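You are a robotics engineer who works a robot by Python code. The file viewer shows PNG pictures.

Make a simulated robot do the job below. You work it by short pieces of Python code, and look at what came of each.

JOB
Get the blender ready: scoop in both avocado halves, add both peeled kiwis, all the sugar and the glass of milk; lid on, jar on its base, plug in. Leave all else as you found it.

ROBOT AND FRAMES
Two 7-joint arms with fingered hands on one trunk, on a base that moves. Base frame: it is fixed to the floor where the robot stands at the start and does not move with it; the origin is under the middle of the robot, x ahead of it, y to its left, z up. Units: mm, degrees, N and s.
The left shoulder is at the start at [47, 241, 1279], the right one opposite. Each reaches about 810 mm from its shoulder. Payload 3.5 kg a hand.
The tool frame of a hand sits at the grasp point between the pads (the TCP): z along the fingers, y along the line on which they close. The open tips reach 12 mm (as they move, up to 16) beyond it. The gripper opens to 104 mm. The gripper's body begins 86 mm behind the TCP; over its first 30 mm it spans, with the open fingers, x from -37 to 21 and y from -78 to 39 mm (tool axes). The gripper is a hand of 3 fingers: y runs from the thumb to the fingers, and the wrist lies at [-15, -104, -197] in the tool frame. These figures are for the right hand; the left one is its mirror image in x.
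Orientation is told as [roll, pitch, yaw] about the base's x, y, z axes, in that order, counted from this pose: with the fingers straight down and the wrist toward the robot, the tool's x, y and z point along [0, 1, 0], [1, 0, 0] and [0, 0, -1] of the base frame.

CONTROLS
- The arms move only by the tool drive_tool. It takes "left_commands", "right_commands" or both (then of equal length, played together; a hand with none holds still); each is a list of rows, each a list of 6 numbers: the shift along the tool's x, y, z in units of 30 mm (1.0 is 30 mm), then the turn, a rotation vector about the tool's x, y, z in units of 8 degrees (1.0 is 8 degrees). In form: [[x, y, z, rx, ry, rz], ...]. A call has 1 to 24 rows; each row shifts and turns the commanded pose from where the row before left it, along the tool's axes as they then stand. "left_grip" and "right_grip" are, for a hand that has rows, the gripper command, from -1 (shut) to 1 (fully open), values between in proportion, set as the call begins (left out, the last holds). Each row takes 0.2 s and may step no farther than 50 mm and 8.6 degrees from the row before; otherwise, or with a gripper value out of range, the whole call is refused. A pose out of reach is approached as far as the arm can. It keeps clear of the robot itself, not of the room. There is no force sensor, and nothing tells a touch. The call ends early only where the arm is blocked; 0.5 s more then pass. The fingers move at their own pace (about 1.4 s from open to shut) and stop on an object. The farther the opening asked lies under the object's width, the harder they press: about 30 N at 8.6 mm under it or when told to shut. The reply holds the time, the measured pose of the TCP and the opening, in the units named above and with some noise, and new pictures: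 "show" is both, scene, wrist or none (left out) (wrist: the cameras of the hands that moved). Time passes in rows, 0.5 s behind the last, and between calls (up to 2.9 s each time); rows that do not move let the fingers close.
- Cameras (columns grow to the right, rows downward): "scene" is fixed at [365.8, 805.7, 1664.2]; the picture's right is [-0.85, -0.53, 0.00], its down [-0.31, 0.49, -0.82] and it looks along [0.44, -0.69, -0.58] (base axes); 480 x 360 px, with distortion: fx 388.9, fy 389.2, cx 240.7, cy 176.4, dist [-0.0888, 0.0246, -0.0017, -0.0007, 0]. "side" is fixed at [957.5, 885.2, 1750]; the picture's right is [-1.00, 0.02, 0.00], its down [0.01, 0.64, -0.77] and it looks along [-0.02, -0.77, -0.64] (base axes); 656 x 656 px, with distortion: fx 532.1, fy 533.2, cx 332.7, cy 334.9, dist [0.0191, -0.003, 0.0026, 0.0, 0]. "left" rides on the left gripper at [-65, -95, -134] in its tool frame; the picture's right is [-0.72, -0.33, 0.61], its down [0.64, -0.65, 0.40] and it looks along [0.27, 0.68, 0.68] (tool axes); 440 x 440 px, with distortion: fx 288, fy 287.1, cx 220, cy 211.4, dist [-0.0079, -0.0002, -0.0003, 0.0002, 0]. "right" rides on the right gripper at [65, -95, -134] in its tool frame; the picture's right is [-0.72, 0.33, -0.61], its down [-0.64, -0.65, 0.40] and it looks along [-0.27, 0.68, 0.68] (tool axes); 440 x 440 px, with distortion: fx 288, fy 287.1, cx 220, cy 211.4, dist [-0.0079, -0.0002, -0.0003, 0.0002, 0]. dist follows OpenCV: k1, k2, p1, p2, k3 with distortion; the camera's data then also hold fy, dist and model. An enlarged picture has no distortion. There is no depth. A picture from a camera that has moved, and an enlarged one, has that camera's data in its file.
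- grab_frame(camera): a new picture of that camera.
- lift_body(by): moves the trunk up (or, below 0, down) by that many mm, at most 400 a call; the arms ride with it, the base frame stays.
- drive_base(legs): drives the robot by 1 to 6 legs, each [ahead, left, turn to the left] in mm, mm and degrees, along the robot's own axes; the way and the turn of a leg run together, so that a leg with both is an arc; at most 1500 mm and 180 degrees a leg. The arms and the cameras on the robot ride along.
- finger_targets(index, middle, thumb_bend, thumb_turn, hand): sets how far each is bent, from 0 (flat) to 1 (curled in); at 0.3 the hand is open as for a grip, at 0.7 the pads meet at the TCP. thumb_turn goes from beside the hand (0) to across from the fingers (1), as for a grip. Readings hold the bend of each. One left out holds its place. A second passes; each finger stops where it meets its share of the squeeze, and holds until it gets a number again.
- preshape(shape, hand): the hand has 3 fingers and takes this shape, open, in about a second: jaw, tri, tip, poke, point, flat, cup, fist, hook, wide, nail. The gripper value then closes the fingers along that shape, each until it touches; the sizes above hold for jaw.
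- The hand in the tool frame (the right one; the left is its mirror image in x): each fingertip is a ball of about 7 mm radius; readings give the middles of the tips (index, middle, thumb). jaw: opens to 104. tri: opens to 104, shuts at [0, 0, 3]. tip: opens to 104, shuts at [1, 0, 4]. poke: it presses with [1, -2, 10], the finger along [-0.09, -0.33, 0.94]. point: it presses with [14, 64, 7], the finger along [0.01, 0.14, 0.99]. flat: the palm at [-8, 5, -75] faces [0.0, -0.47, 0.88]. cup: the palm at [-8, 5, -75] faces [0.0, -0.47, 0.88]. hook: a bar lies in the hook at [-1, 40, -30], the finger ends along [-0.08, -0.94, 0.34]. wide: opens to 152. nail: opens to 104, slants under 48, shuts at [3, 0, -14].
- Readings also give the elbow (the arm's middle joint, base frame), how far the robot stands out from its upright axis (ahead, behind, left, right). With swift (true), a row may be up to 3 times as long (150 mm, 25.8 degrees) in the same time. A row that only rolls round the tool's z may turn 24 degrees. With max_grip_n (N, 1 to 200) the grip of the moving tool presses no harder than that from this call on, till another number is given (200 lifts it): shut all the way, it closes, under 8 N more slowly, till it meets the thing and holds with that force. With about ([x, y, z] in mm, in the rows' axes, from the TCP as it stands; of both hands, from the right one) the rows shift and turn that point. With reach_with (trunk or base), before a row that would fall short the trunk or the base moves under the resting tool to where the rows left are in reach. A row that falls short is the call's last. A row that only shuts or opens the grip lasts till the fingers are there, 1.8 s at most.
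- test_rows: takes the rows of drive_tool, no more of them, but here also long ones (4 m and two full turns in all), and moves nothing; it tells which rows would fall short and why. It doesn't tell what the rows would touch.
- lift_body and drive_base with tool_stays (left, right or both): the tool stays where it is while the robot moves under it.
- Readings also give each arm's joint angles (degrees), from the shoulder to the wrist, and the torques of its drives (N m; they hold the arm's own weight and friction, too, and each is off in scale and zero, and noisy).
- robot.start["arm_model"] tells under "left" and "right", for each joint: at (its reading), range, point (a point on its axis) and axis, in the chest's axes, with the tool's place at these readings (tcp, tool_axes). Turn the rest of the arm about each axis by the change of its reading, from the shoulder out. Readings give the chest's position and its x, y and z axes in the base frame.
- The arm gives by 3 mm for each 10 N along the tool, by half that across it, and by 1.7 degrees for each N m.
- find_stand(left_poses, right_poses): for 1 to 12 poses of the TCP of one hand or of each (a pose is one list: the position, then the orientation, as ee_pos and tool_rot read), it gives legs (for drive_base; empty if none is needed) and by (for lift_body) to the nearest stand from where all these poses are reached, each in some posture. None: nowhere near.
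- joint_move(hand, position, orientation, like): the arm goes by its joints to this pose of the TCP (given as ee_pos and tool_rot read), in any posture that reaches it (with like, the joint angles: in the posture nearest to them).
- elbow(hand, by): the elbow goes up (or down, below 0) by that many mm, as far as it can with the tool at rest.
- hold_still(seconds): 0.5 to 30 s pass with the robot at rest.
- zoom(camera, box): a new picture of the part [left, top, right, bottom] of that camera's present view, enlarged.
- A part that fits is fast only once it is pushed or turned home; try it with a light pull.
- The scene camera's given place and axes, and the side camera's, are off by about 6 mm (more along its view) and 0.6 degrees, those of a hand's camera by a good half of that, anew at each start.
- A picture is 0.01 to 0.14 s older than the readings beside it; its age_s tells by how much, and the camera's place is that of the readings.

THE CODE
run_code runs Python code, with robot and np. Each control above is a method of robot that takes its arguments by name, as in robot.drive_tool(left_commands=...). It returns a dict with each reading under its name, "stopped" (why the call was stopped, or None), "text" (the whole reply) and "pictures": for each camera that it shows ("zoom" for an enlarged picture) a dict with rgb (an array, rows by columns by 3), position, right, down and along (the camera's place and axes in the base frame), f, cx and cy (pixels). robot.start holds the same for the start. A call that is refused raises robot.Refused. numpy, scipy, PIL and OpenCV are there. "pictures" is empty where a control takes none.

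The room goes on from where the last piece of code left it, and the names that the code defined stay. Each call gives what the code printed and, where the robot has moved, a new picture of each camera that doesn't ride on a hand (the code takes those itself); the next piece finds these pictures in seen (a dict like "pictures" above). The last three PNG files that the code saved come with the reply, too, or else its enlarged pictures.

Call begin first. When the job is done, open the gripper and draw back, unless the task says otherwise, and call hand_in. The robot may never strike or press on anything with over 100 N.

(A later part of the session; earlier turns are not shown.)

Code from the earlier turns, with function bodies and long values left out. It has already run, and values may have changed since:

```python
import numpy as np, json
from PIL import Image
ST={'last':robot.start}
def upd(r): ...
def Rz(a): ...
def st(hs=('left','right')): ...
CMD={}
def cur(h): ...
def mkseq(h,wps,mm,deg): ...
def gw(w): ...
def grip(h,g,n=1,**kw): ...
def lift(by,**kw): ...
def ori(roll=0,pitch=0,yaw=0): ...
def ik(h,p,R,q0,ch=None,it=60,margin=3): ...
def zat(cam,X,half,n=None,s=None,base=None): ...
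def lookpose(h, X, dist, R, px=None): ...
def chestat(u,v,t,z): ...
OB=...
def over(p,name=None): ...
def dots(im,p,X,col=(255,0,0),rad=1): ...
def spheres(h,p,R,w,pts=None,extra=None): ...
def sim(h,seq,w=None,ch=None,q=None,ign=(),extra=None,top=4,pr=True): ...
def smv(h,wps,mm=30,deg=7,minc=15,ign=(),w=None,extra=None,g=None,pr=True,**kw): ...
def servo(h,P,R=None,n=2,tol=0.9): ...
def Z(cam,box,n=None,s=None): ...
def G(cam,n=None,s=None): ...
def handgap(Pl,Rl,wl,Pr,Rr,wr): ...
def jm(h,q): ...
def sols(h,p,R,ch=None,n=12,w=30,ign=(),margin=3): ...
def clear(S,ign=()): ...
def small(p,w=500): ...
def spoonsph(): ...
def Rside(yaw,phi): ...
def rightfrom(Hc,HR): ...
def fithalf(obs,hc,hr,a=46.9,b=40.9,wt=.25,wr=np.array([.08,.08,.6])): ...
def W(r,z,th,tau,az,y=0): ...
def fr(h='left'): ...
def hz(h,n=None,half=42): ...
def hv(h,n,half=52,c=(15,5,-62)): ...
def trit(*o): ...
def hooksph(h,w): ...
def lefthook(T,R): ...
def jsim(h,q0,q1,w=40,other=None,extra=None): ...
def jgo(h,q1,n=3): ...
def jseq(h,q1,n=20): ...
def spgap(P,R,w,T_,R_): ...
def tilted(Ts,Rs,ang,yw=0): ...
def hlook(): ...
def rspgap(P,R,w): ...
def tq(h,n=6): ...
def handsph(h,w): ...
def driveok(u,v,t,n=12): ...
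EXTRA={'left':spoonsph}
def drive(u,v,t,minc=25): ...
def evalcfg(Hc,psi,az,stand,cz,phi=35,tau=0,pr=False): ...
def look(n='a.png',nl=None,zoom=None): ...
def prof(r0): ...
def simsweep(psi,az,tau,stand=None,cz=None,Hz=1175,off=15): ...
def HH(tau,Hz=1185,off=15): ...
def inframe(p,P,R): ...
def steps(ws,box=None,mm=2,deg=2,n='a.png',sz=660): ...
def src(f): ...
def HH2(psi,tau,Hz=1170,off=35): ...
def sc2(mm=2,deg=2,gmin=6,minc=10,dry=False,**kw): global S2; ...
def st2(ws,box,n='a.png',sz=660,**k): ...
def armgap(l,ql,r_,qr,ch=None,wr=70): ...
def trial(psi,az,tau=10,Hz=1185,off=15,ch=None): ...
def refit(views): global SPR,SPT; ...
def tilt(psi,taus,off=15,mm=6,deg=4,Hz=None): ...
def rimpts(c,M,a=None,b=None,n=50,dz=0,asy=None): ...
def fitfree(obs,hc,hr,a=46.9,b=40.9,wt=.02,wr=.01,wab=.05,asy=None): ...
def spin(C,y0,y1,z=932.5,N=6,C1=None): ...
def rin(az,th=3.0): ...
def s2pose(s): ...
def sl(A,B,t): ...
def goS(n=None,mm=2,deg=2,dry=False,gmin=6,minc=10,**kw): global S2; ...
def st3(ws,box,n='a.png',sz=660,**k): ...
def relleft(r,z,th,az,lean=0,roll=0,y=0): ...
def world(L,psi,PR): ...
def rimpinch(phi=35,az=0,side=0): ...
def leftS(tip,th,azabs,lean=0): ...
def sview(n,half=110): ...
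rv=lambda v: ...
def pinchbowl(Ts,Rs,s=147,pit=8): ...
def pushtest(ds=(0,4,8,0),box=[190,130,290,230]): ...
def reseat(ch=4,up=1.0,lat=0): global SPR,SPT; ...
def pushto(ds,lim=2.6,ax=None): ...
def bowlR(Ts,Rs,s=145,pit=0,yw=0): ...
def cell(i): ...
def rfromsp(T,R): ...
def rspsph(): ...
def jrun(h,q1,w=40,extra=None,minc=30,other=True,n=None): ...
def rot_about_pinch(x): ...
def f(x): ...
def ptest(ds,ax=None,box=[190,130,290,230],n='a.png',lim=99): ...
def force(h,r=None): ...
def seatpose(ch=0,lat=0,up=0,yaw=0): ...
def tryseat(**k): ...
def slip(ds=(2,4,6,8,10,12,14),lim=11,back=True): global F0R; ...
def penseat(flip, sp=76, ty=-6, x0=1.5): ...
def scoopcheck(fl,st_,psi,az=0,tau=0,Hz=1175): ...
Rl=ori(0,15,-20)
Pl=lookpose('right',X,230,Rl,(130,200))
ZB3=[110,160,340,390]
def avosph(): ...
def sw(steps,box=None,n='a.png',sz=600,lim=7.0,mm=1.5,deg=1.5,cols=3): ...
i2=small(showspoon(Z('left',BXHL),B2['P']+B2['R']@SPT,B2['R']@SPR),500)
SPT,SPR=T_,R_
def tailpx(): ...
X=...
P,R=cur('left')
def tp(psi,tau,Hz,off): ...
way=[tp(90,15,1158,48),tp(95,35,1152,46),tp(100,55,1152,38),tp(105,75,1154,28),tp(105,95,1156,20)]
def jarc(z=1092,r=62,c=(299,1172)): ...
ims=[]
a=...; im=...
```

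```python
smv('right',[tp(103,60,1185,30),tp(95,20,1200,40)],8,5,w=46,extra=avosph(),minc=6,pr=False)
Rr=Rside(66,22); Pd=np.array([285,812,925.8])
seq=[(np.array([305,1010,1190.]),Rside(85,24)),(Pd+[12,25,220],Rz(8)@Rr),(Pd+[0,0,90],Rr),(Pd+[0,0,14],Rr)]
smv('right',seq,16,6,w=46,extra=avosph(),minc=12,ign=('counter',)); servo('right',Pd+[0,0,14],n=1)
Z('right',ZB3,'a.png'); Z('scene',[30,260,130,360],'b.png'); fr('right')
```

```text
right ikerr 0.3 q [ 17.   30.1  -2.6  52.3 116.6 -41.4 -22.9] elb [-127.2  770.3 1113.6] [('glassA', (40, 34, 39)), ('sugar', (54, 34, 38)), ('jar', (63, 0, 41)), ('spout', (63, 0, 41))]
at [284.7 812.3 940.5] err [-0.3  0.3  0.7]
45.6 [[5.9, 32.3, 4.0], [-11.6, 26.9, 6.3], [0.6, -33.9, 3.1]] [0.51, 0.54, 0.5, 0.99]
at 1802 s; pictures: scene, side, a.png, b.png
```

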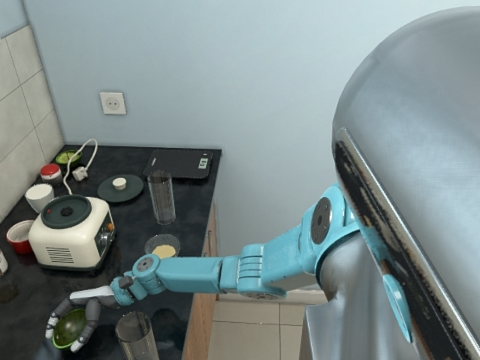

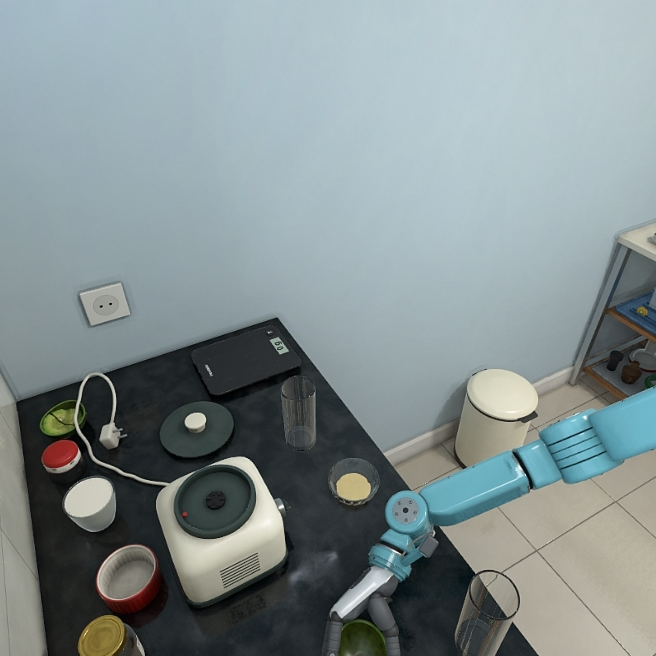

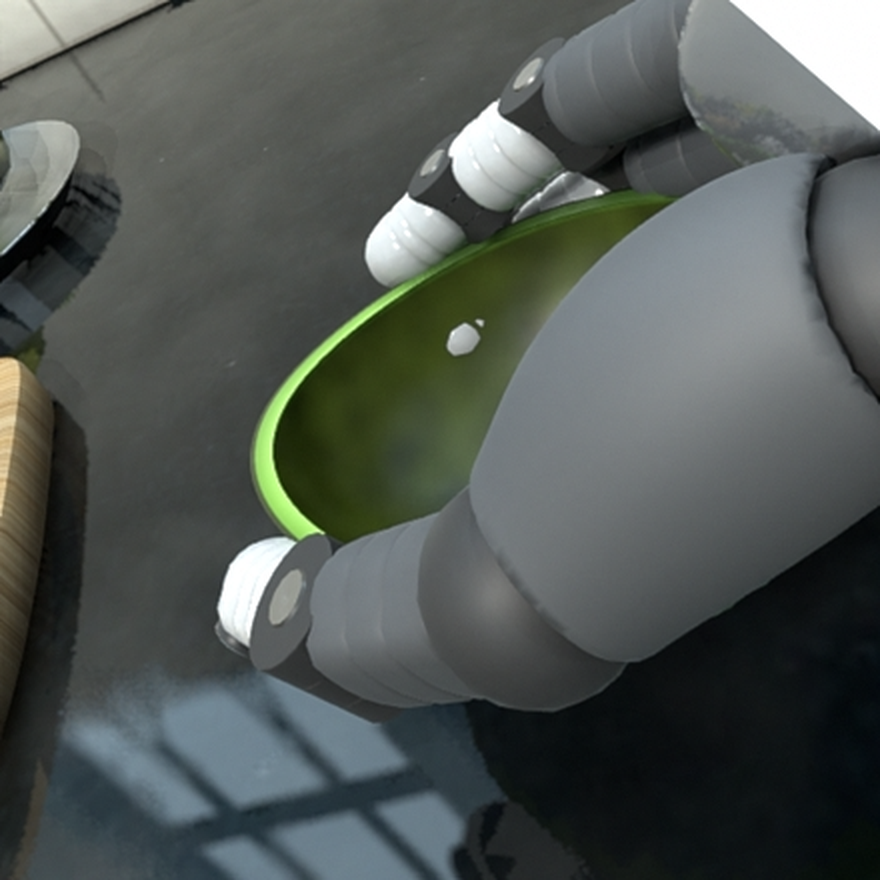

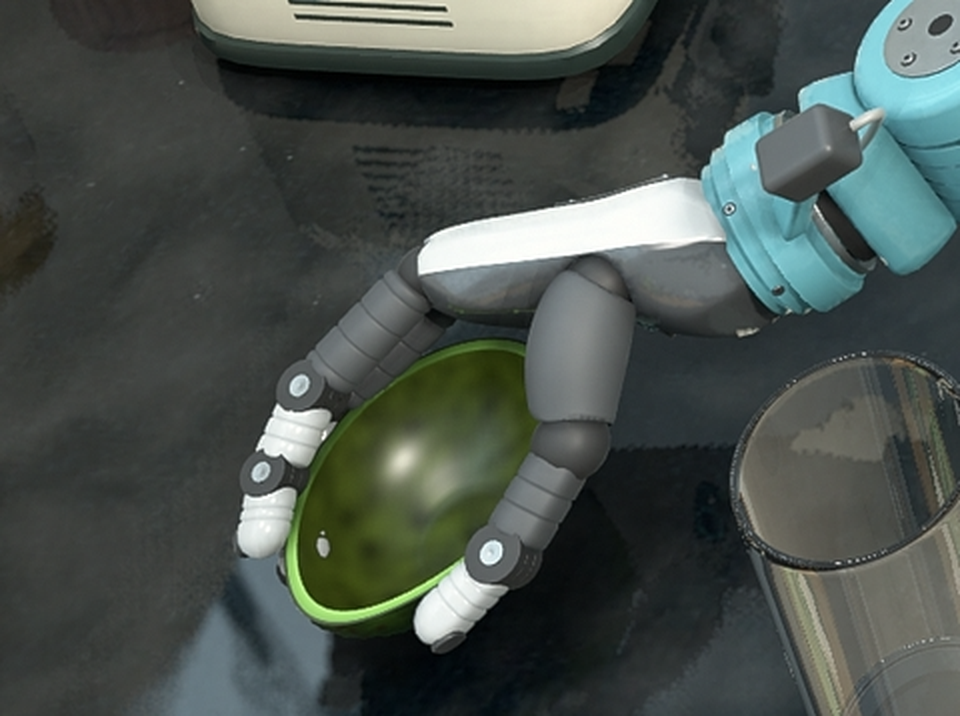

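```python
P,R=cur('right'); smv('right',[(P+[0,0,-10],R)],3,3,w=46,minc=2,pr=False)
for w in (60,75,88): grip('right',gw(w),3); robot.hold_still(seconds=0.3)
grip('right',1,3); upd(robot.hold_still(seconds=1.)); fr('right'); EXTRA.pop('right',None)
Z('scene',[30,260,130,360],'b.png');
P,R=cur('right'); X=np.array([273,785,935.]); Rl=ori(0,15,-20); Pl=lookpose('right',X,230,Rl,(130,200))
smv('right',[(P+Rz(66)@[-22,0,8],R),(P+Rz(66)@[-35,0,45],R),(P+Rz(66)@[-30,0,100],R),(Pl,Rl)],10,6,w=104,minc=5)
pz=zat('right',X,75,'a.png')
```

```text
Traceback (most recent call last):
  File "code399", line 2, in <module>
    for w in (60,75,88): grip('right',gw(w),3); robot.hold_still(seconds=0.3)
                                                ~~~~~~~~~~~~~~~~^^^^^^^^^^^^^
Refused: 0.3 is not a number from 0.5 to 30
at 1805 s; pictures: scene, side
```

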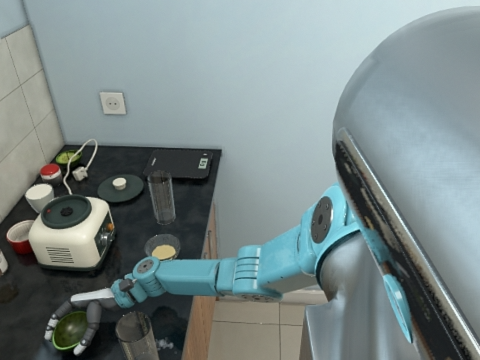

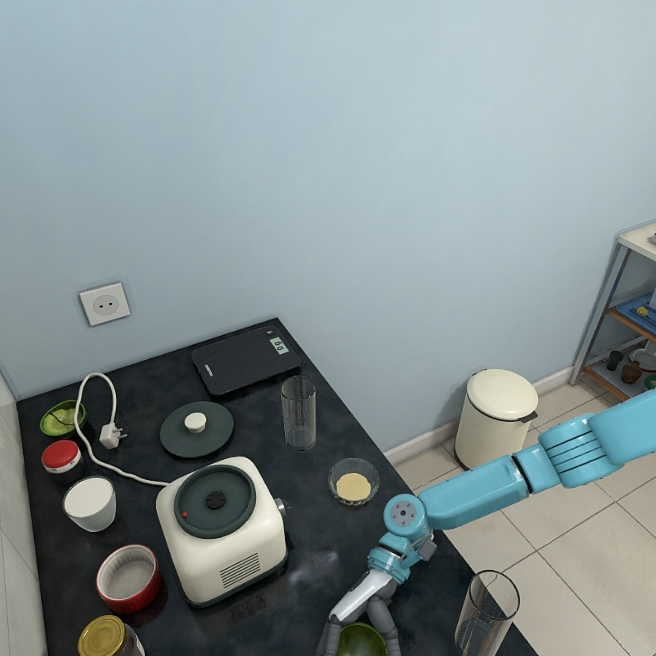

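```python
def hs(t=0.5): return upd(robot.hold_still(seconds=max(.5,t)))
for w in (75,88): grip('right',gw(w),3)
grip('right',1,3); hs(1); fr('right'); EXTRA.pop('right',None)
Z('scene',[30,260,130,360],'b.png');
P,R=cur('right'); X=np.array([273,785,935.]); Rl=ori(0,15,-20); Pl=lookpose('right',X,230,Rl,(130,200))
smv('right',[(P+Rz(66)@[-22,0,8],R),(P+Rz(66)@[-35,0,45],R),(P+Rz(66)@[-30,0,100],R),(Pl,Rl)],10,6,w=104,minc=5)
pz=zat('right',X,75,'a.png')
```

```text
97.4 [[6.3, 58.2, 3.5], [-11.2, 59.0, 4.1], [-0.2, -59.3, 2.0]] [0.3, 0.3, 0.34, 0.98]
right ikerr 0.1 q [ 39.9  57.  -41.5  86.1  50.5 -72.2  40.1] elb [ -94.5  678.  1229.4] [('counter', (13, 0, 19)), ('sugar', (36, 2, 38)), ('glassA', (47, 0, 39)), ('base', (84, 6, 10))]
at 1820 s; pictures: scene, side, b.png, a.png
```

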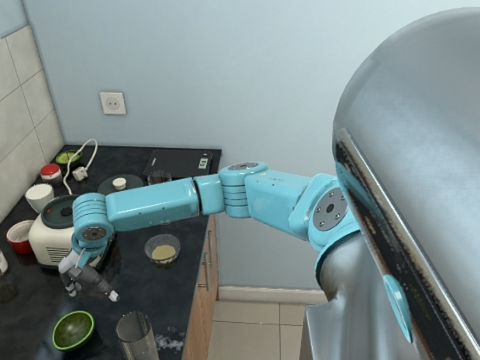

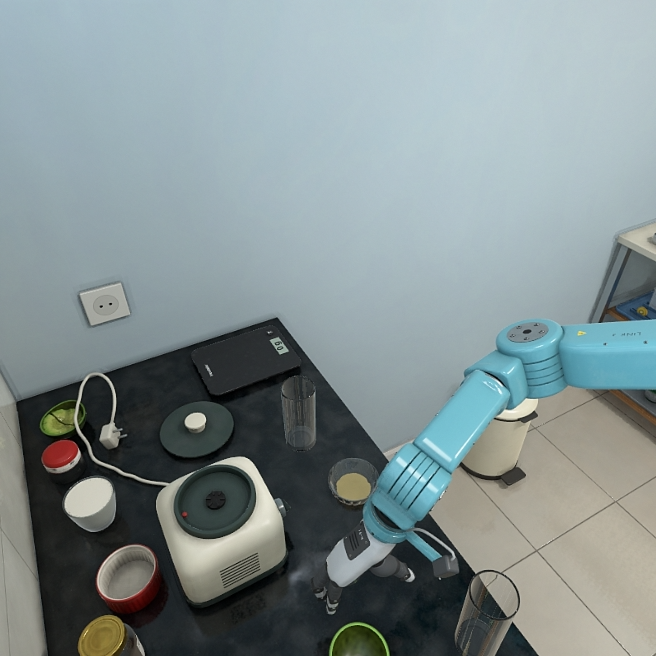

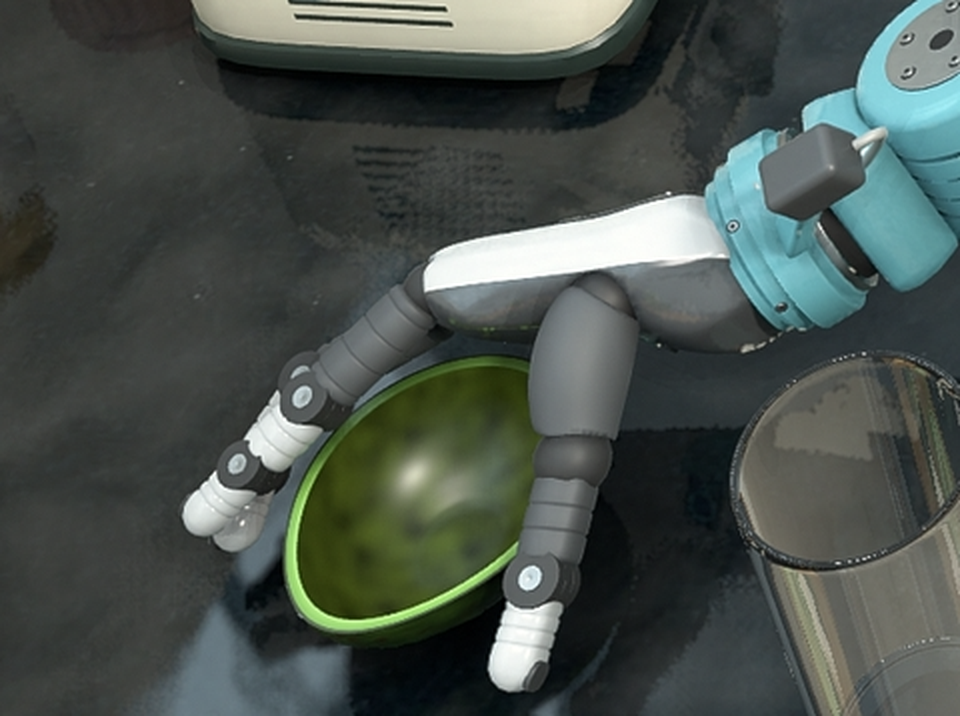

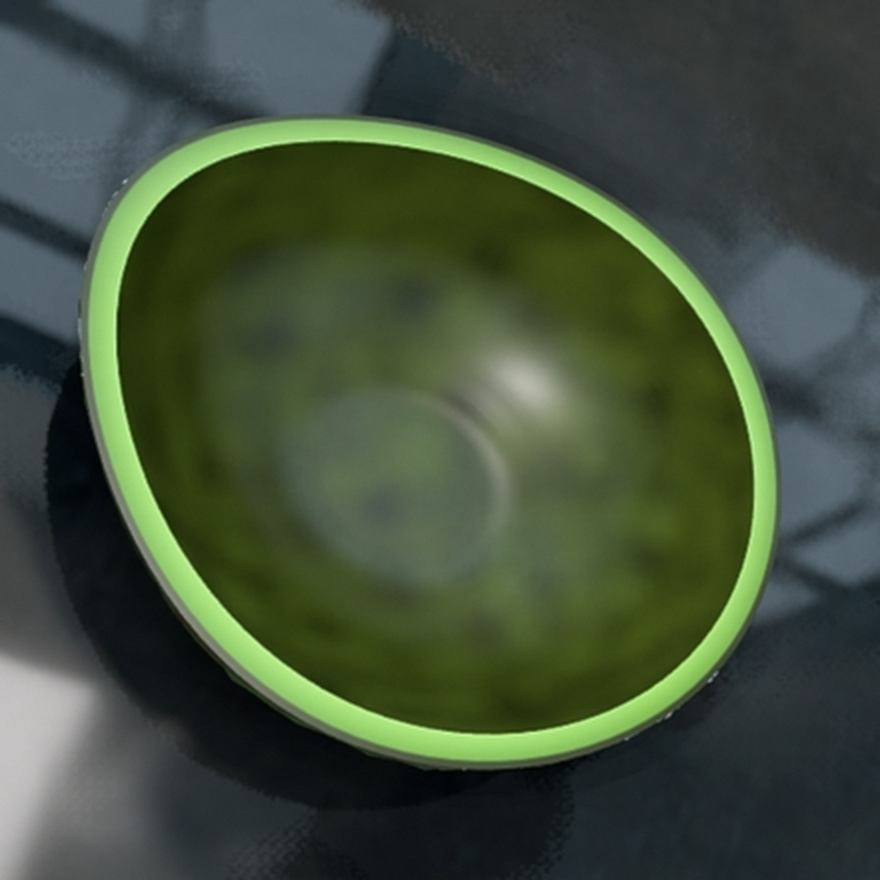

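```python
P1=np.array([(82,330),(90,250),(120,190),(170,148),(240,122),(320,116),(400,121),(480,140),(560,173),(640,223),(710,292),(757,375),(779,465),(772,555),(743,630),(690,695),(620,742),(540,765),(460,769),(380,755),(300,722),(225,668),(160,590),(112,495),(88,410)],float)
HC1,HM1,ab=fitfree([(pz,P1)],np.array([275,786,935.]),Rz(63),47.8,41.,wt=.02,wr=.1,wab=.2)
q=np.array(ST['last']['right_joint angles'])
for C in ([274,786,933.],[305,959,950.]):
  for rng in (range(-20,-181,-20),range(-20,181,20)):
    q_=q.copy(); out=[]
    for y in rng:
        q_,e,ea,pts=ik('right',C,ori(0,0,y),q_); c=clear(spheres('right',np.array(C),ori(0,0,y),100,pts),ign=('counter',)+tuple('board%d'%i for i in range(20))); k=min(c,key=lambda k:c[k][0])
        out.append((y,round(jm('right',q_)) if e+ea<1 else -1,round(c[k][0])))
    print(C,out)
```

```text
c [274.4 785.3 939.1] head 65.8 n [0. 0. 1.] ab 46.9 40.8 dx [-0.9  0.2  4.1 -0.   2.8  2.8] rms 0.35
[274, 786, 933.0] [(-20, 57, 30), (-40, 42, 28), (-60, 29, 33), (-80, 20, 36), (-100, 15, 46), (-120, 9, 88), (-140, -1, 78), (-160, -1, 74), (-180, -1, 62)]
[274, 786, 933.0] [(-20, 57, 30), (0, 63, 4), (20, 70, 2), (40, 59, 31), (60, 41, 73), (80, -1, 98), (100, -1, 93), (120, -1, 74), (140, -1, 65), (160, -1, 62), (180, -1, 62)]
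[305, 959, 950.0] [(-20, 41, 38), (-40, 29, 11), (-60, 20, -5), (-80, 15, 14), (-100, -1, 16), (-120, -1, 25), (-140, -1, 50), (-160, -1, 66), (-180, -1, 46)]
[305, 959, 950.0] [(-20, 41, 38), (0, 54, 53), (20, 59, 56), (40, 60, 54), (60, 55, 39), (80, 34, 23), (100, -1, 14), (120, -1, 4), (140, -1, 9), (160, -1, 25), (180, -1, 46)]
at 1820 s; pictures: none, as the robot has not moved
```

```python
HC1,HM1,ab=fitfree([(pz,P1)],np.array([275,786,935.]),Rz(63),47.8,41.,wt=np.array([.02,.02,3]),wr=.1,wab=.2)
C=np.r_[HC1[:2],0]; C1=np.array([315,790,0.])
smv('right',[(C+[0,0,990],ori(0,0,-26))],12,5,w=104,minc=15)
smv('right',[(C+[0,0,933],ori(0,0,-26))],8,4,w=104,minc=10)
grip('right',gw(64),8,max_grip_n=4); hs(1); fr('right')
smv('right',[(C+[0,0,945],ori(0,0,-26))],4,5,w=90,minc=10,pr=False); i1=small(over(G('right',s=2)),600)
smv('right',[(C1+[0,0,945],ori(0,0,-100)),(C1+[0,0,934.5],ori(0,0,-100))],4,5,w=90,minc=10); fr('right'); i2=small(over(G('right',s=2)),600)
grip('right',gw(85),3); grip('right',1,3); hs()
smv('right',[(C1+[0,0,990],ori(0,0,-100))],8,4,w=104,minc=10,pr=False)
smv('right',[(C1+[0,0,1000],ori(0,0,55))],8,7,w=104,minc=10)
a=G('right',s=2); im=over(a); dots(im,a,rimpts(C1+[0,0,935],Rz(-8),*ab)); Image.fromarray(np.hstack([i1,i2,small(im,600)])).save('a.png')
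```

```text
c [275.8 784.7 935. ] head 65.7 n [0.  0.1 1. ] ab 47.8 41.4 dx [-0.8 -1.3  0.  -0.6  2.9  2.8] rms 0.36
right ikerr 0.0 q [ 38.9  49.8 -45.4  91.8  27.1 -69.9  60.8] elb [ -80.1  703.3 1202. ] [('glassA', (62, 2, 32)), ('counter', (71, 0, 19)), ('base', (90, 0, 13)), ('board0', (123, 5, 32))]
right ikerr 0.1 q [ 35.4  45.8 -46.8  83.9  22.4 -62.1  61.9] elb [ -82.   718.9 1180.9] [('counter', (21, 7, 9)), ('glassA', (30, 7, 37)), ('board0', (104, 7, 32)), ('board5', (108, 7, 32))]
75.6 [[6.5, 45.7, 4.2], [-11.6, 47.6, 3.9], [0.9, -43.5, 3.0]] [0.4, 0.39, 0.43, 0.99]
right ikerr 3.3 q [ 66.3   5.4 -41.2   8.5   4.5 -80.4 110. ] elb [  59.5  912.3 1245.9] [('counter', (23, 17, 9)), ('glassA', (39, 0, 37)), ('board10', (72, 17, 32)), ('board5', (79, 9, 32))]
right hand would fall short: row 18 (row 18: the arm is stretched; short by 5.0 mm and 0.0 degrees; the last pose is in reach with the trunk moved by -100.0 mm; with reach_with the robot looks for a place from which the rows are in reach)
right fingertips at the last pose, as now bent (base frame): [[964.0, 581.0, 932.0], [949.0, 573.0, 932.0], [926.0, 662.0, 933.0]]
Traceback (most recent call last):
  File "code402", line 7, in <module>
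    smv('right',[(C1+[0,0,945],ori(0,0,-100)),(C1+[0,0,934.5],ori(0,0,-100))],4,5,w=90,minc=10); fr('right'); i2=small(over(G('right',s=2)),600)
    ~~~^^^^^^^^^^^^^^^^^^^^^^^^^^^^^^^^^^^^^^^^^^^^^^^^^^^^^^^^^^^^^^^^^^^^^^^^^^^^^^^^^^^^^^^^
  File "code28", line 8, in smv
    return run({h:seq},{h:g},**kw)
  File "code22", line 11, in run
    if 'would fall short' in t: print(t); raise RuntimeError('would fall short')
                                          ^^^^^^^^^^^^^^^^^^^^^^^^^^^^^^^^^^^^^^
RuntimeError: would fall short
at 1830 s; pictures: scene, side
```

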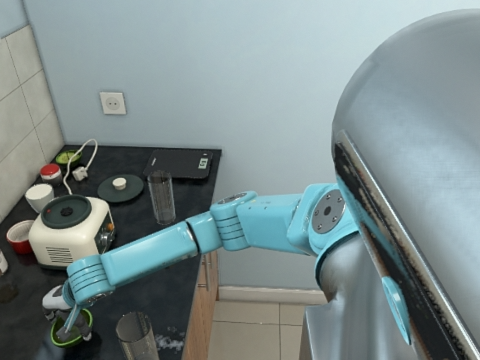

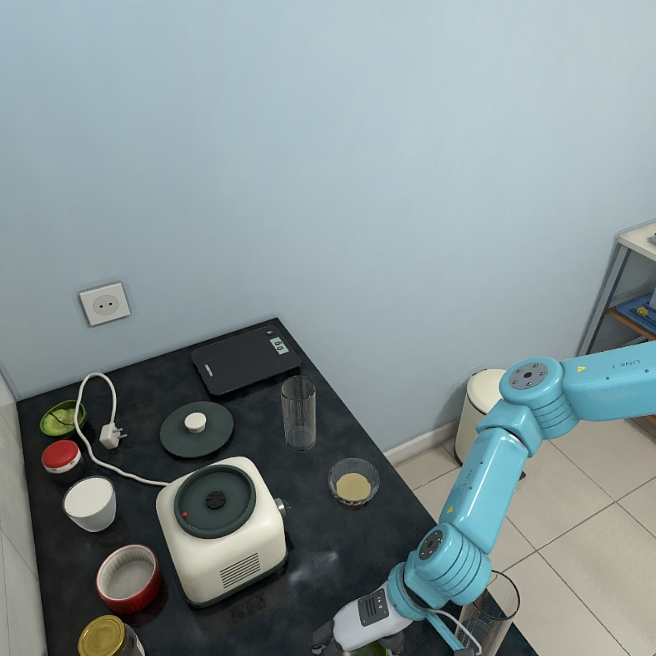

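```python
C1=np.array([284,805,0.])
smv('right',[(C1+[0,0,945],ori(0,0,-97)),(C1+[0,0,934.5],ori(0,0,-97))],4,5,w=90,minc=10); fr('right'); i2=small(over(G('right',s=2)),600)
grip('right',gw(88),3); grip('right',1,3); hs()
smv('right',[(C1+[0,0,990],ori(0,0,-97))],8,4,w=104,minc=10,pr=False)
smv('right',[(C1+[10,0,1030],ori(0,0,-30)),(C1+[10,0,1030],ori(0,0,30)),(C1+[0,0,1000],ori(0,0,60))],10,7,w=104,minc=15)
a=G('right',s=2); im=over(a); dots(im,a,rimpts(C1+[0,0,935],Rz(-5),*ab)); Image.fromarray(np.hstack([i1,i2,small(im,600)])).save('a.png')
```

```text
right ikerr 0.1 q [ 50.3  16.9 -40.4  48.7   5.1 -99.5 111.8] elb [  12.2  851.4 1178.6] [('counter', (23, 17, 9)), ('glassA', (37, 0, 37)), ('board5', (60, 17, 32)), ('board10', (64, 17, 32))]
75.7 [[6.5, 45.7, 4.2], [-11.6, 47.6, 3.9], [0.9, -43.5, 3.0]] [0.4, 0.39, 0.43, 0.99]
right ikerr 0.0 q [ 52.6  44.6 -44.9  56.4  92.8 -68.6 -65.5] elb [ -33.   722.6 1228.1] [('glassA', (81, 12, 32)), ('counter', (82, 0, 9)), ('board5', (86, 0, 32)), ('board10', (91, 0, 32))]
at 1844 s; pictures: scene, side, a.png
```

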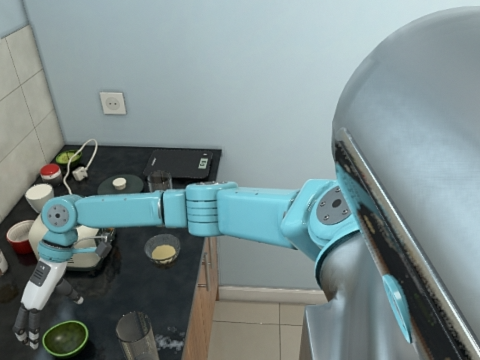

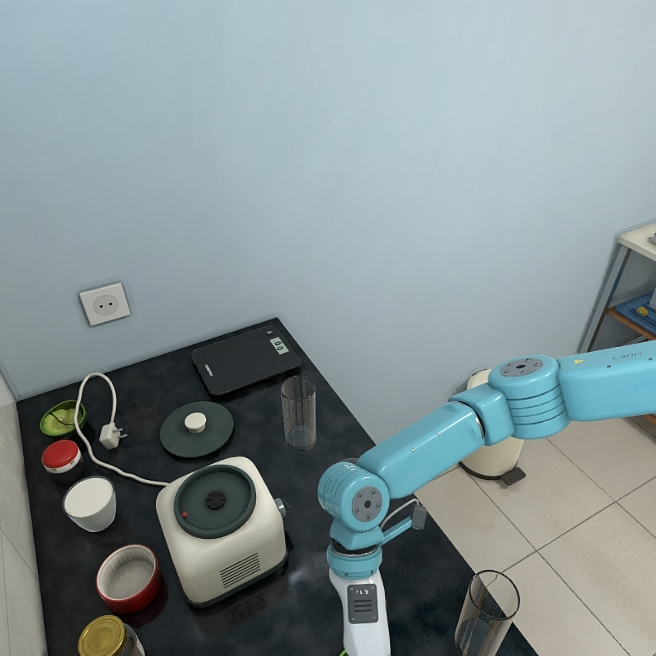

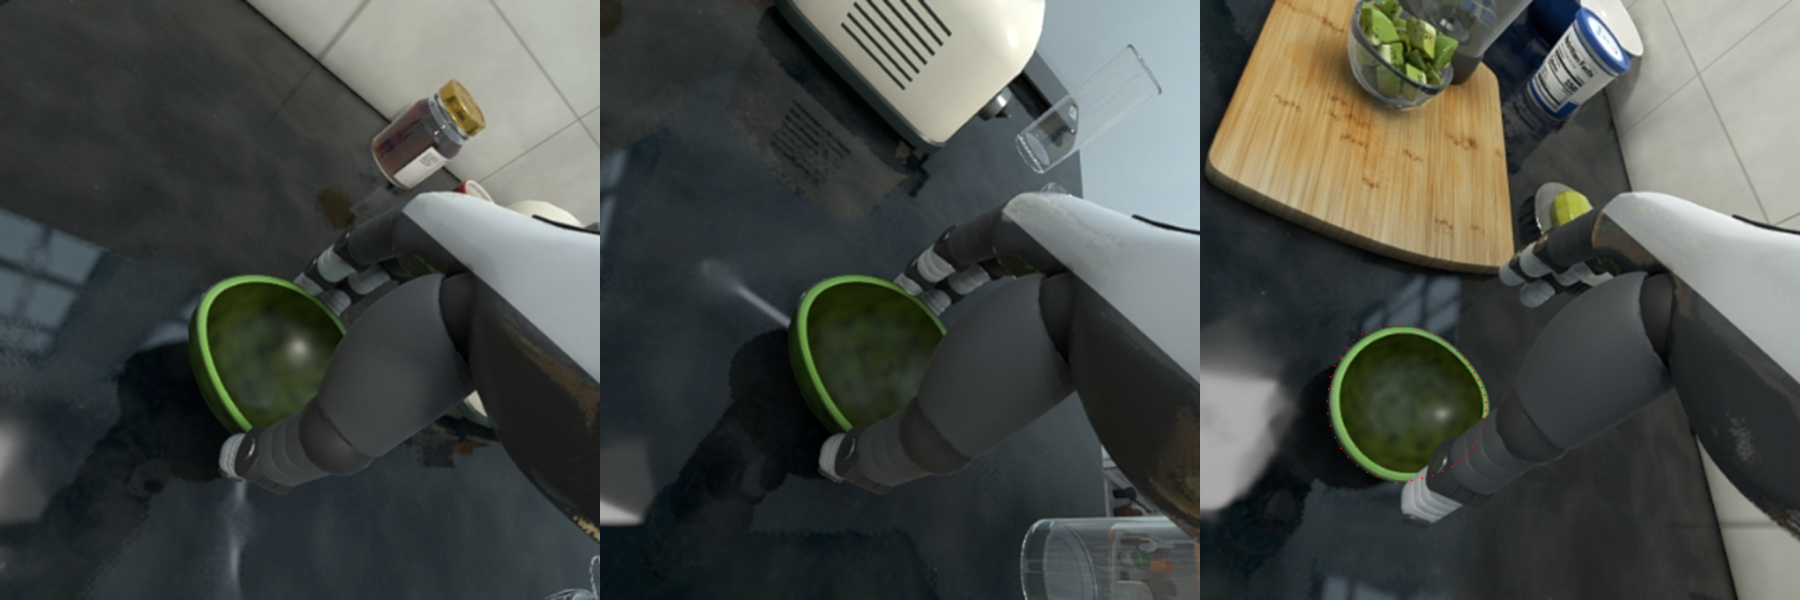

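```python
C=np.array([285,803.5,0]); C2=np.array([305.5,958.8,0]); BI=tuple('board%d'%i for i in range(20))
smv('right',[(C+[0,0,975],ori(0,0,68)),(C+[0,0,933],ori(0,0,68))],8,4,w=104,minc=10)
grip('right',gw(64),8,max_grip_n=4); hs(1); fr('right')
smv('right',[(C+[0,0,985],ori(0,0,68))],6,5,w=90,minc=10,pr=False); i1=small(over(G('right',s=2)),600)
smv('right',[(C+[20,60,1000],ori(0,0,35)),(C2+[0,0,990],ori(0,0,-14)),(C2+[0,0,951.5],ori(0,0,-14))],7,5,w=90,minc=10,ign=BI); fr('right'); i2=small(over(G('right',s=2)),600)
grip('right',gw(88),3); grip('right',1,3); hs()
smv('right',[(C2+[0,0,1040],ori(0,0,-14))],8,4,w=104,minc=10,pr=False,ign=BI)
a=G('right',s=2); im=over(a); dots(im,a,rimpts(C2+[0,0,952],Rz(-90),*ab)); Image.fromarray(np.hstack([i1,i2,small(im,600)])).save('a.png')
OB['shell1']=[305.5,958.8,48,953]
```

```text
right ikerr 0.3 q [ 56.5  31.8 -43.7  27.   93.1 -71.5 -91.8] elb [   6.9  778.9 1221.8] [('counter', (21, 9, 9)), ('board10', (58, 9, 9)), ('board5', (60, 9, 9)), ('board15', (69, 9, 16))]
76.1 [[7.6, 43.3, 4.0], [-11.4, 43.6, 3.0], [-0.6, -47.8, 3.8]] [0.42, 0.41, 0.39, 0.99]
  dev right [-1.8  1.5  2. ] 0.2
right ikerr 0.1 q [ 41.   25.3 -49.1  82.1  13.7 -71.5  56.5] elb [ -30.6  811.5 1152.5] [('counter', (40, 29, 9)), ('kbowl', (45, 29, 28)), ('glassA', (49, 29, 44)), ('jar', (58, 29, 39))]
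75.7 [[6.2, 42.9, 3.7], [-11.4, 43.6, 3.0], [0.2, -46.4, 2.6]] [0.43, 0.42, 0.39, 0.99]
  dev right [-0.9  1.5  2.7] 0.1
at 1869 s; pictures: scene, side, a.png
```

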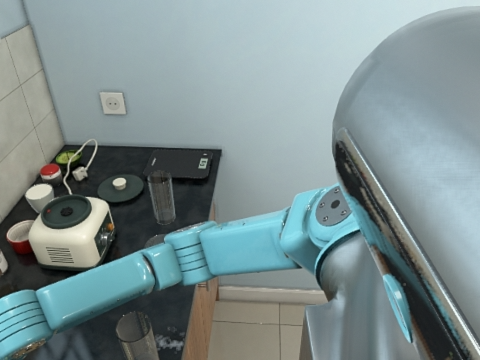

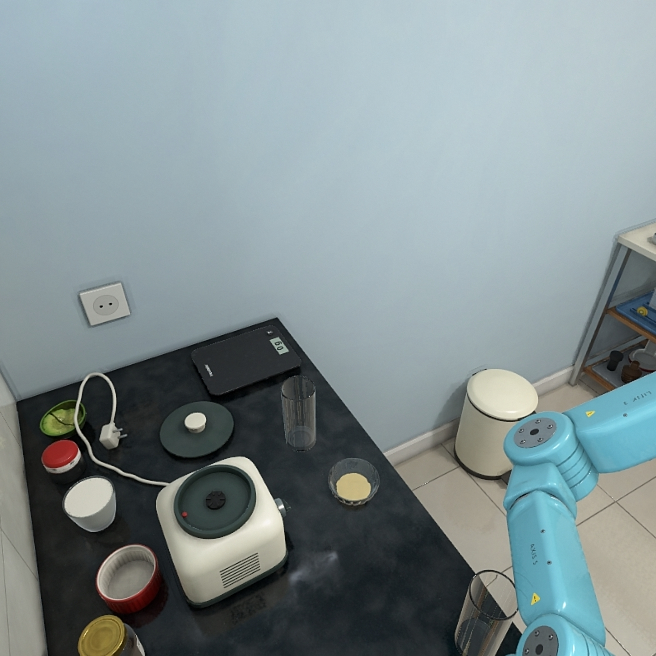

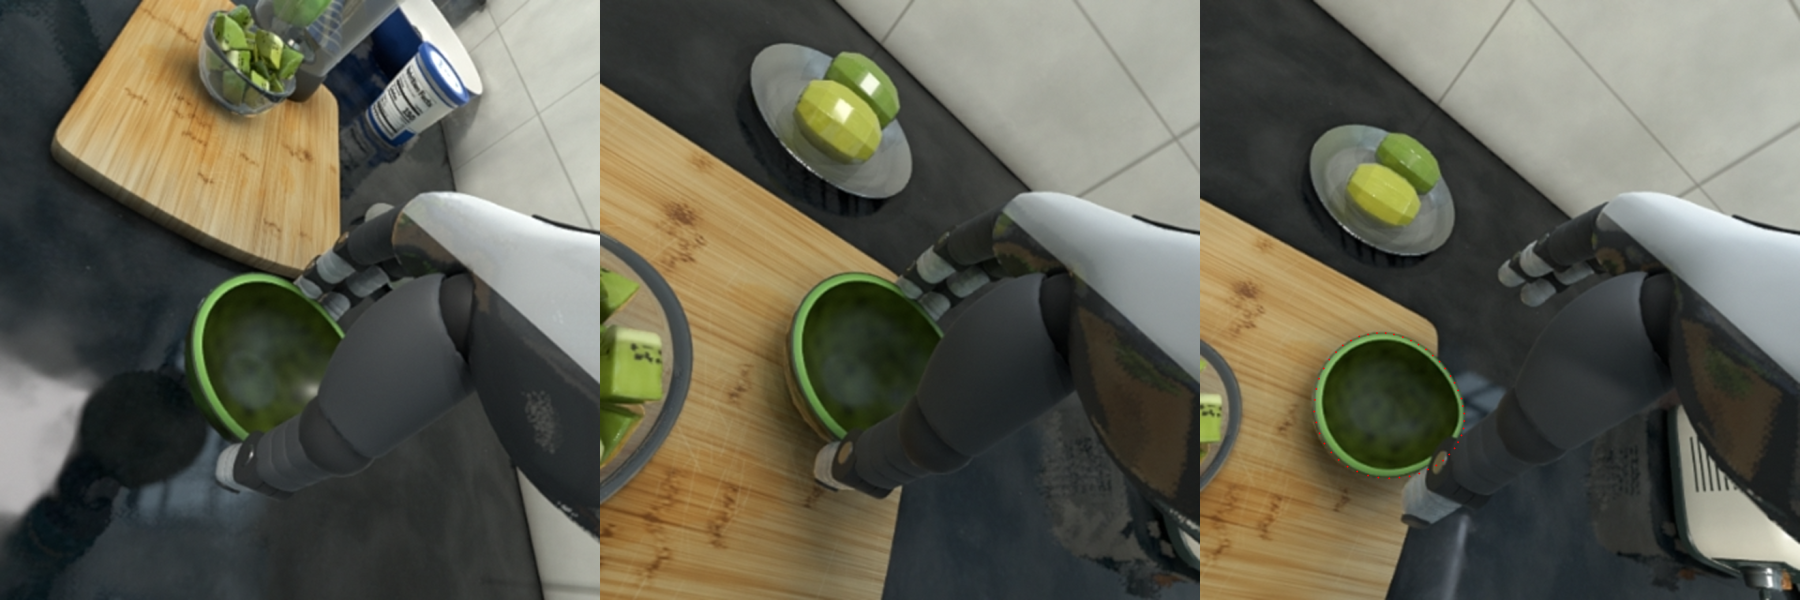

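```python
z1=zat('side',np.array([531,95,930.]),40,'a.png'); z2=Z('scene',[40,130,110,195],'b.png'); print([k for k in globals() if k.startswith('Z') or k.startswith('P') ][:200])
```

```text
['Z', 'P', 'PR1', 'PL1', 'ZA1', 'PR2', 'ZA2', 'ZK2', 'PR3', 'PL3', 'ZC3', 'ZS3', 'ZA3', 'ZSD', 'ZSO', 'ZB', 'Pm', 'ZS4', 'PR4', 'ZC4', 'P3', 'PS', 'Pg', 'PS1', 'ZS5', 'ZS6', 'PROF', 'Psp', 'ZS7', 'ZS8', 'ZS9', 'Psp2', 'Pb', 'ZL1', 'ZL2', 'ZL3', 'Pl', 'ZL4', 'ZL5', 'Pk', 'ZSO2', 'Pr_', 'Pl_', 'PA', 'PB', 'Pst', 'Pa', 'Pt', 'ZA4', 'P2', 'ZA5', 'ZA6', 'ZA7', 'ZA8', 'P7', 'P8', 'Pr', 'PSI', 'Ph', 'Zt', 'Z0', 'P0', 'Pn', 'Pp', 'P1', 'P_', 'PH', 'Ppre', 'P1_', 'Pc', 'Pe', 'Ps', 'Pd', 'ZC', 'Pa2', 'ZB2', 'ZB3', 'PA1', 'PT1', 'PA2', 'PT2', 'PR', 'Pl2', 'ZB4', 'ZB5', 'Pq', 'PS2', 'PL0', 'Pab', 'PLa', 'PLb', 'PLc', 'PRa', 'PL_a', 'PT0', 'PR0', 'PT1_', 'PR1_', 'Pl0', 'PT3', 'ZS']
at 1872 s; pictures: a.png, b.png
```

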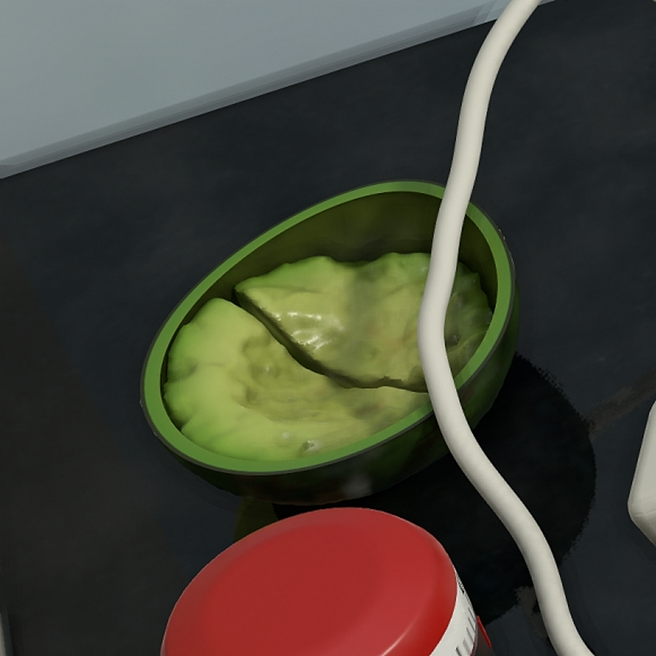

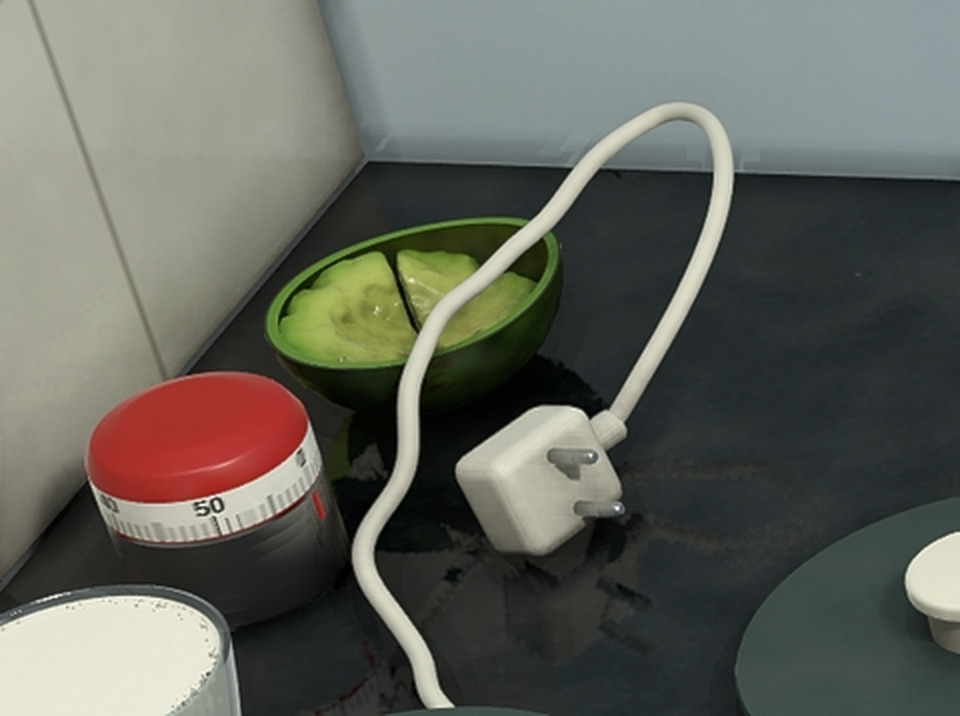

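```python
H2=np.array([531,95,932.]); res=[]
for st_ in ((-300,380,30,1265),(-300,400,50,1265),(-300,450,50,1265),(-300,380,50,1330),(-300,380,65,1300),(-300,500,40,1265)):
    ch=chestat(*st_)
    for yaw in (-28,-10,10,-50):
        s=sols('right',H2,ori(0,0,yaw),ch,n=4,w=96,ign=('avo2',)); s2=sols('right',H2+[0,0,150],ori(0,0,yaw),ch,n=4,w=96,ign=('avo2',))
        print(st_,yaw,[(x[0],x[1],x[2].round().tolist()) for x in s[:1]],[(x[0],x[1]) for x in s2[:1]])
for yaw in (-50,-28,-10,10): print(yaw,sorted((round(v[0]),k) for k,v in clear(spheres('right',H2,ori(0,0,yaw),96),('avo2','counter')).items())[:3])
L=ST['last']; print([(k,L[k]) for k in L if 'stand' in k or 'out' in k])
```

```text
(-300, 380, 30, 1265) -28 [] [(34, 54)]
(-300, 380, 30, 1265) -10 [(9, 75, [83.0, 43.0, -134.0, 11.0, 137.0, -35.0, 6.0])] [(12, 37)]
(-300, 380, 30, 1265) 10 [] [(19, 39)]
(-300, 380, 30, 1265) -50 [] []
(-300, 400, 50, 1265) -28 [(46, 71, [13.0, 84.0, -30.0, 48.0, -112.0, 43.0, -125.0])] [(18, 107)]
(-300, 400, 50, 1265) -10 [(14, 70, [62.0, 88.0, -94.0, 46.0, -78.0, 28.0, -158.0])] [(16, 75)]
(-300, 400, 50, 1265) 10 [(18, 39, [13.0, 78.0, -16.0, 30.0, -73.0, 41.0, 154.0])] [(42, 39)]
(-300, 400, 50, 1265) -50 [(4, 117, [26.0, 64.0, 8.0, 41.0, -160.0, 69.0, -119.0])] [(14, 107)]
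(-300, 450, 50, 1265) -28 [(32, 107, [36.0, 85.0, -63.0, 37.0, -91.0, 36.0, -140.0])] [(15, 107)]
(-300, 450, 50, 1265) -10 [(27, 75, [36.0, 84.0, -67.0, 29.0, 122.0, -31.0, -3.0])] [(25, 75)]
(-300, 450, 50, 1265) 10 [] [(19, 39)]
(-300, 450, 50, 1265) -50 [(4, 117, [30.0, 66.0, 9.0, 29.0, -160.0, 61.0, -128.0])] [(24, 108)]
(-300, 380, 50, 1330) -28 [(32, 92, [40.0, 72.0, -63.0, 34.0, -109.0, 37.0, -126.0])] [(24, 107)]
(-300, 380, 50, 1330) -10 [(3, 75, [19.0, 62.0, 4.0, 31.0, -129.0, 41.0, -169.0])] [(23, 27)]
(-300, 380, 50, 1330) 10 [] [(43, 29)]
(-300, 380, 50, 1330) -50 [] [(6, 89)]
(-300, 380, 65, 1300) -28 [(31, 107, [48.0, 95.0, -116.0, 46.0, -62.0, 17.0, -130.0])] [(31, 107)]
(-300, 380, 65, 1300) -10 [(33, 74, [-7.0, 93.0, -79.0, 42.0, 30.0, 17.0, 139.0])] [(31, 75)]
(-300, 380, 65, 1300) 10 [(17, 39, [4.0, 82.0, -105.0, 19.0, 55.0, 40.0, 116.0])] [(38, 39)]
(-300, 380, 65, 1300) -50 [(39, 117, [-13.0, 90.0, -49.0, 41.0, -78.0, 35.0, -100.0])] [(34, 107)]
(-300, 500, 40, 1265) -28 [] [(7, 107)]
(-300, 500, 40, 1265) -10 [] []
(-300, 500, 40, 1265) 10 [] []
(-300, 500, 40, 1265) -50 [] []
-50 [(33, 'back'), (51, 'timer'), (63, 'side')]
-28 [(22, 'back'), (69, 'timer'), (79, 'side')]
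-10 [(13, 'back'), (73, 'side'), (76, 'timer')]
10 [(10, 'back'), (37, 'side'), (61, 'timer')]
[("right joints allow a turn about the tool's z of", [90.0, -110.0]), ('stands out', [634.0, 240.0, 498.0, 446.0])]
at 1872 s; pictures: none, as the robot has not moved
```

```python
CMD.pop('right',None)
P,R=cur('right'); smv('right',[(P+[0,0,80],R),(np.array([330,900,1200.]),ori(0,-15,-45))],15,6,w=104)
P,R=cur('left'); print(P,(R@SPR).round(2)[:,0]); st()
print(driveok(-300,760,0)); drive(-300,760,0)
print(driveok(-300,760,55)); drive(-300,760,55)
print(driveok(-300,405,55)); drive(-300,405,55); st()
```

```text
right ikerr 0.3 q [  65.3   25.5  -49.5   92.8    7.1 -111.6   72.2] elb [  36.5  811.  1249.1] [('kbowl', (86, 0, 32)), ('shell1', (93, 0, 9)), ('glassA', (108, 0, 46)), ('jar', (111, 0, 39))]
[ 335.  1333.  1349.4] [-0.1 -0.8 -0.5]
t 1876.9 base [-253.9 1158.3    0. ] chest [-242.6 1160.7 1361. ] trunk [-454.0, 300.0]
left [ 335.4 1333.3 1349.1] rpy [-179.4   27.6  -16.5] w 40.1 fingers q [ 55.4  42.5 -67.5 103.4 -62.4 -43.2 -64.1] elb [ -28.5 1584.8 1225.3]
right [ 330.6  900.4 1198.8] rpy [ -0.2 -15.  -44.7] w 96.8 jaw q [  65.1   25.4  -49.5   92.8    7.  -111.6   72. ] elb [  38.8  814.9 1249.7]
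(115, 'jar')
drive clearance (115, 'jar')
(106, 'jar')
drive clearance (106, 'jar')
(106, 'jar')
drive clearance (106, 'jar')
t 1885.9 base [-296.7  403.9   55.8] chest [-290.6  420.  1359.8] trunk [-455.0, 299.0]
left [-102.3  993.8 1349.3] rpy [-179.4   27.6   38.9] w 39.9 fingers q [ 55.4  42.5 -67.5 103.4 -62.4 -43.2 -64.1] elb [-519.3  839.7 1225.1]
right [ 248.8  745.3 1199. ] rpy [ -0.2 -14.9  10.8] w 96.8 jaw q [  65.1   25.4  -49.5   92.8    6.9 -111.6   71.9] elb [ 153.9  452.3 1247.5]
at 1886 s; pictures: scene, side
```

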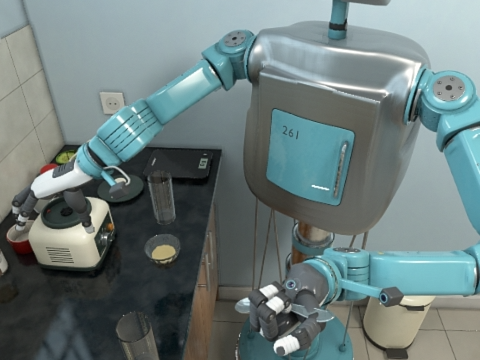

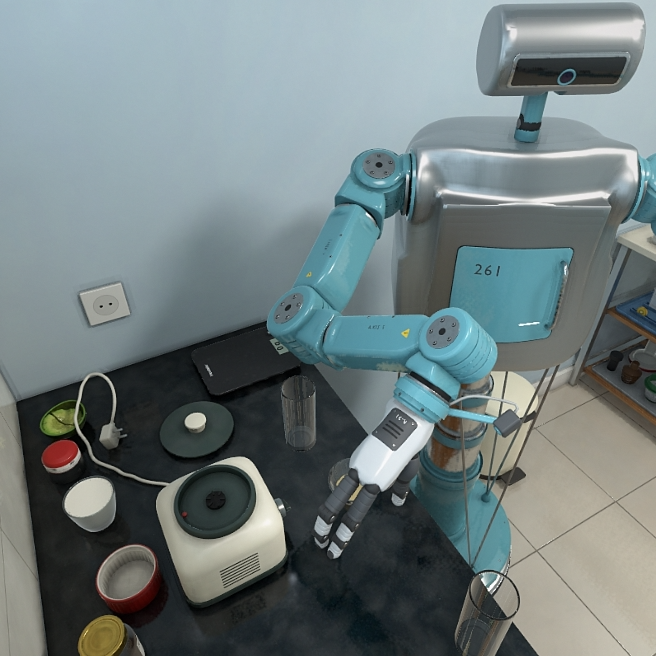

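```python
OB['socket']=[382,-10,45,1140]
wr=[(np.array([330,560,1200.]),ori(0,-12,5)),(np.array([420,300,1170.]),ori(0,-8,-15)),(np.array([470,150,1120.]),ori(0,0,-28))]
smv('right',wr,20,5,w=100,minc=25)
lift(-90,tool_stays='right'); st()
pc=G('right',s=2); im=over(pc); dots(im,pc,rimpts(np.array([531,95,933.]),Rz(-118),47.8,41.4)); Image.fromarray(im).save('a.png')
```

```text
right ikerr 0.2 q [ 40.5 112.  -70.8  84.6  70.7 -47.5  78.6] elb [ 131.6   97.9 1433.4] [('side', (46, 30, 49)), ('back', (85, 33, 13)), ('socket', (125, 33, 33)), ('seat', (126, 17, 32))]
t 1897.9 base [-296.7  403.6   55.8] chest [-282.2  434.2 1269.7] trunk [-365.0, 389.0]
left [-103.4  994.3 1260.2] rpy [-179.4   27.6   38.9] w 40.1 fingers q [ 40.6  35.7 -44.7 107.6 -61.6 -30.7 -79.2] elb [-504.5  814.  1070. ]
right [ 469.6  150.  1119.8] rpy [  0.   -0.3 -28.1] w 96.8 jaw q [ 29.7 125.1 -60.2  86.5  88.5 -45.7  69.1] elb [ 110.9  123.2 1414.9]
at 1898 s; pictures: scene, side, a.png
```

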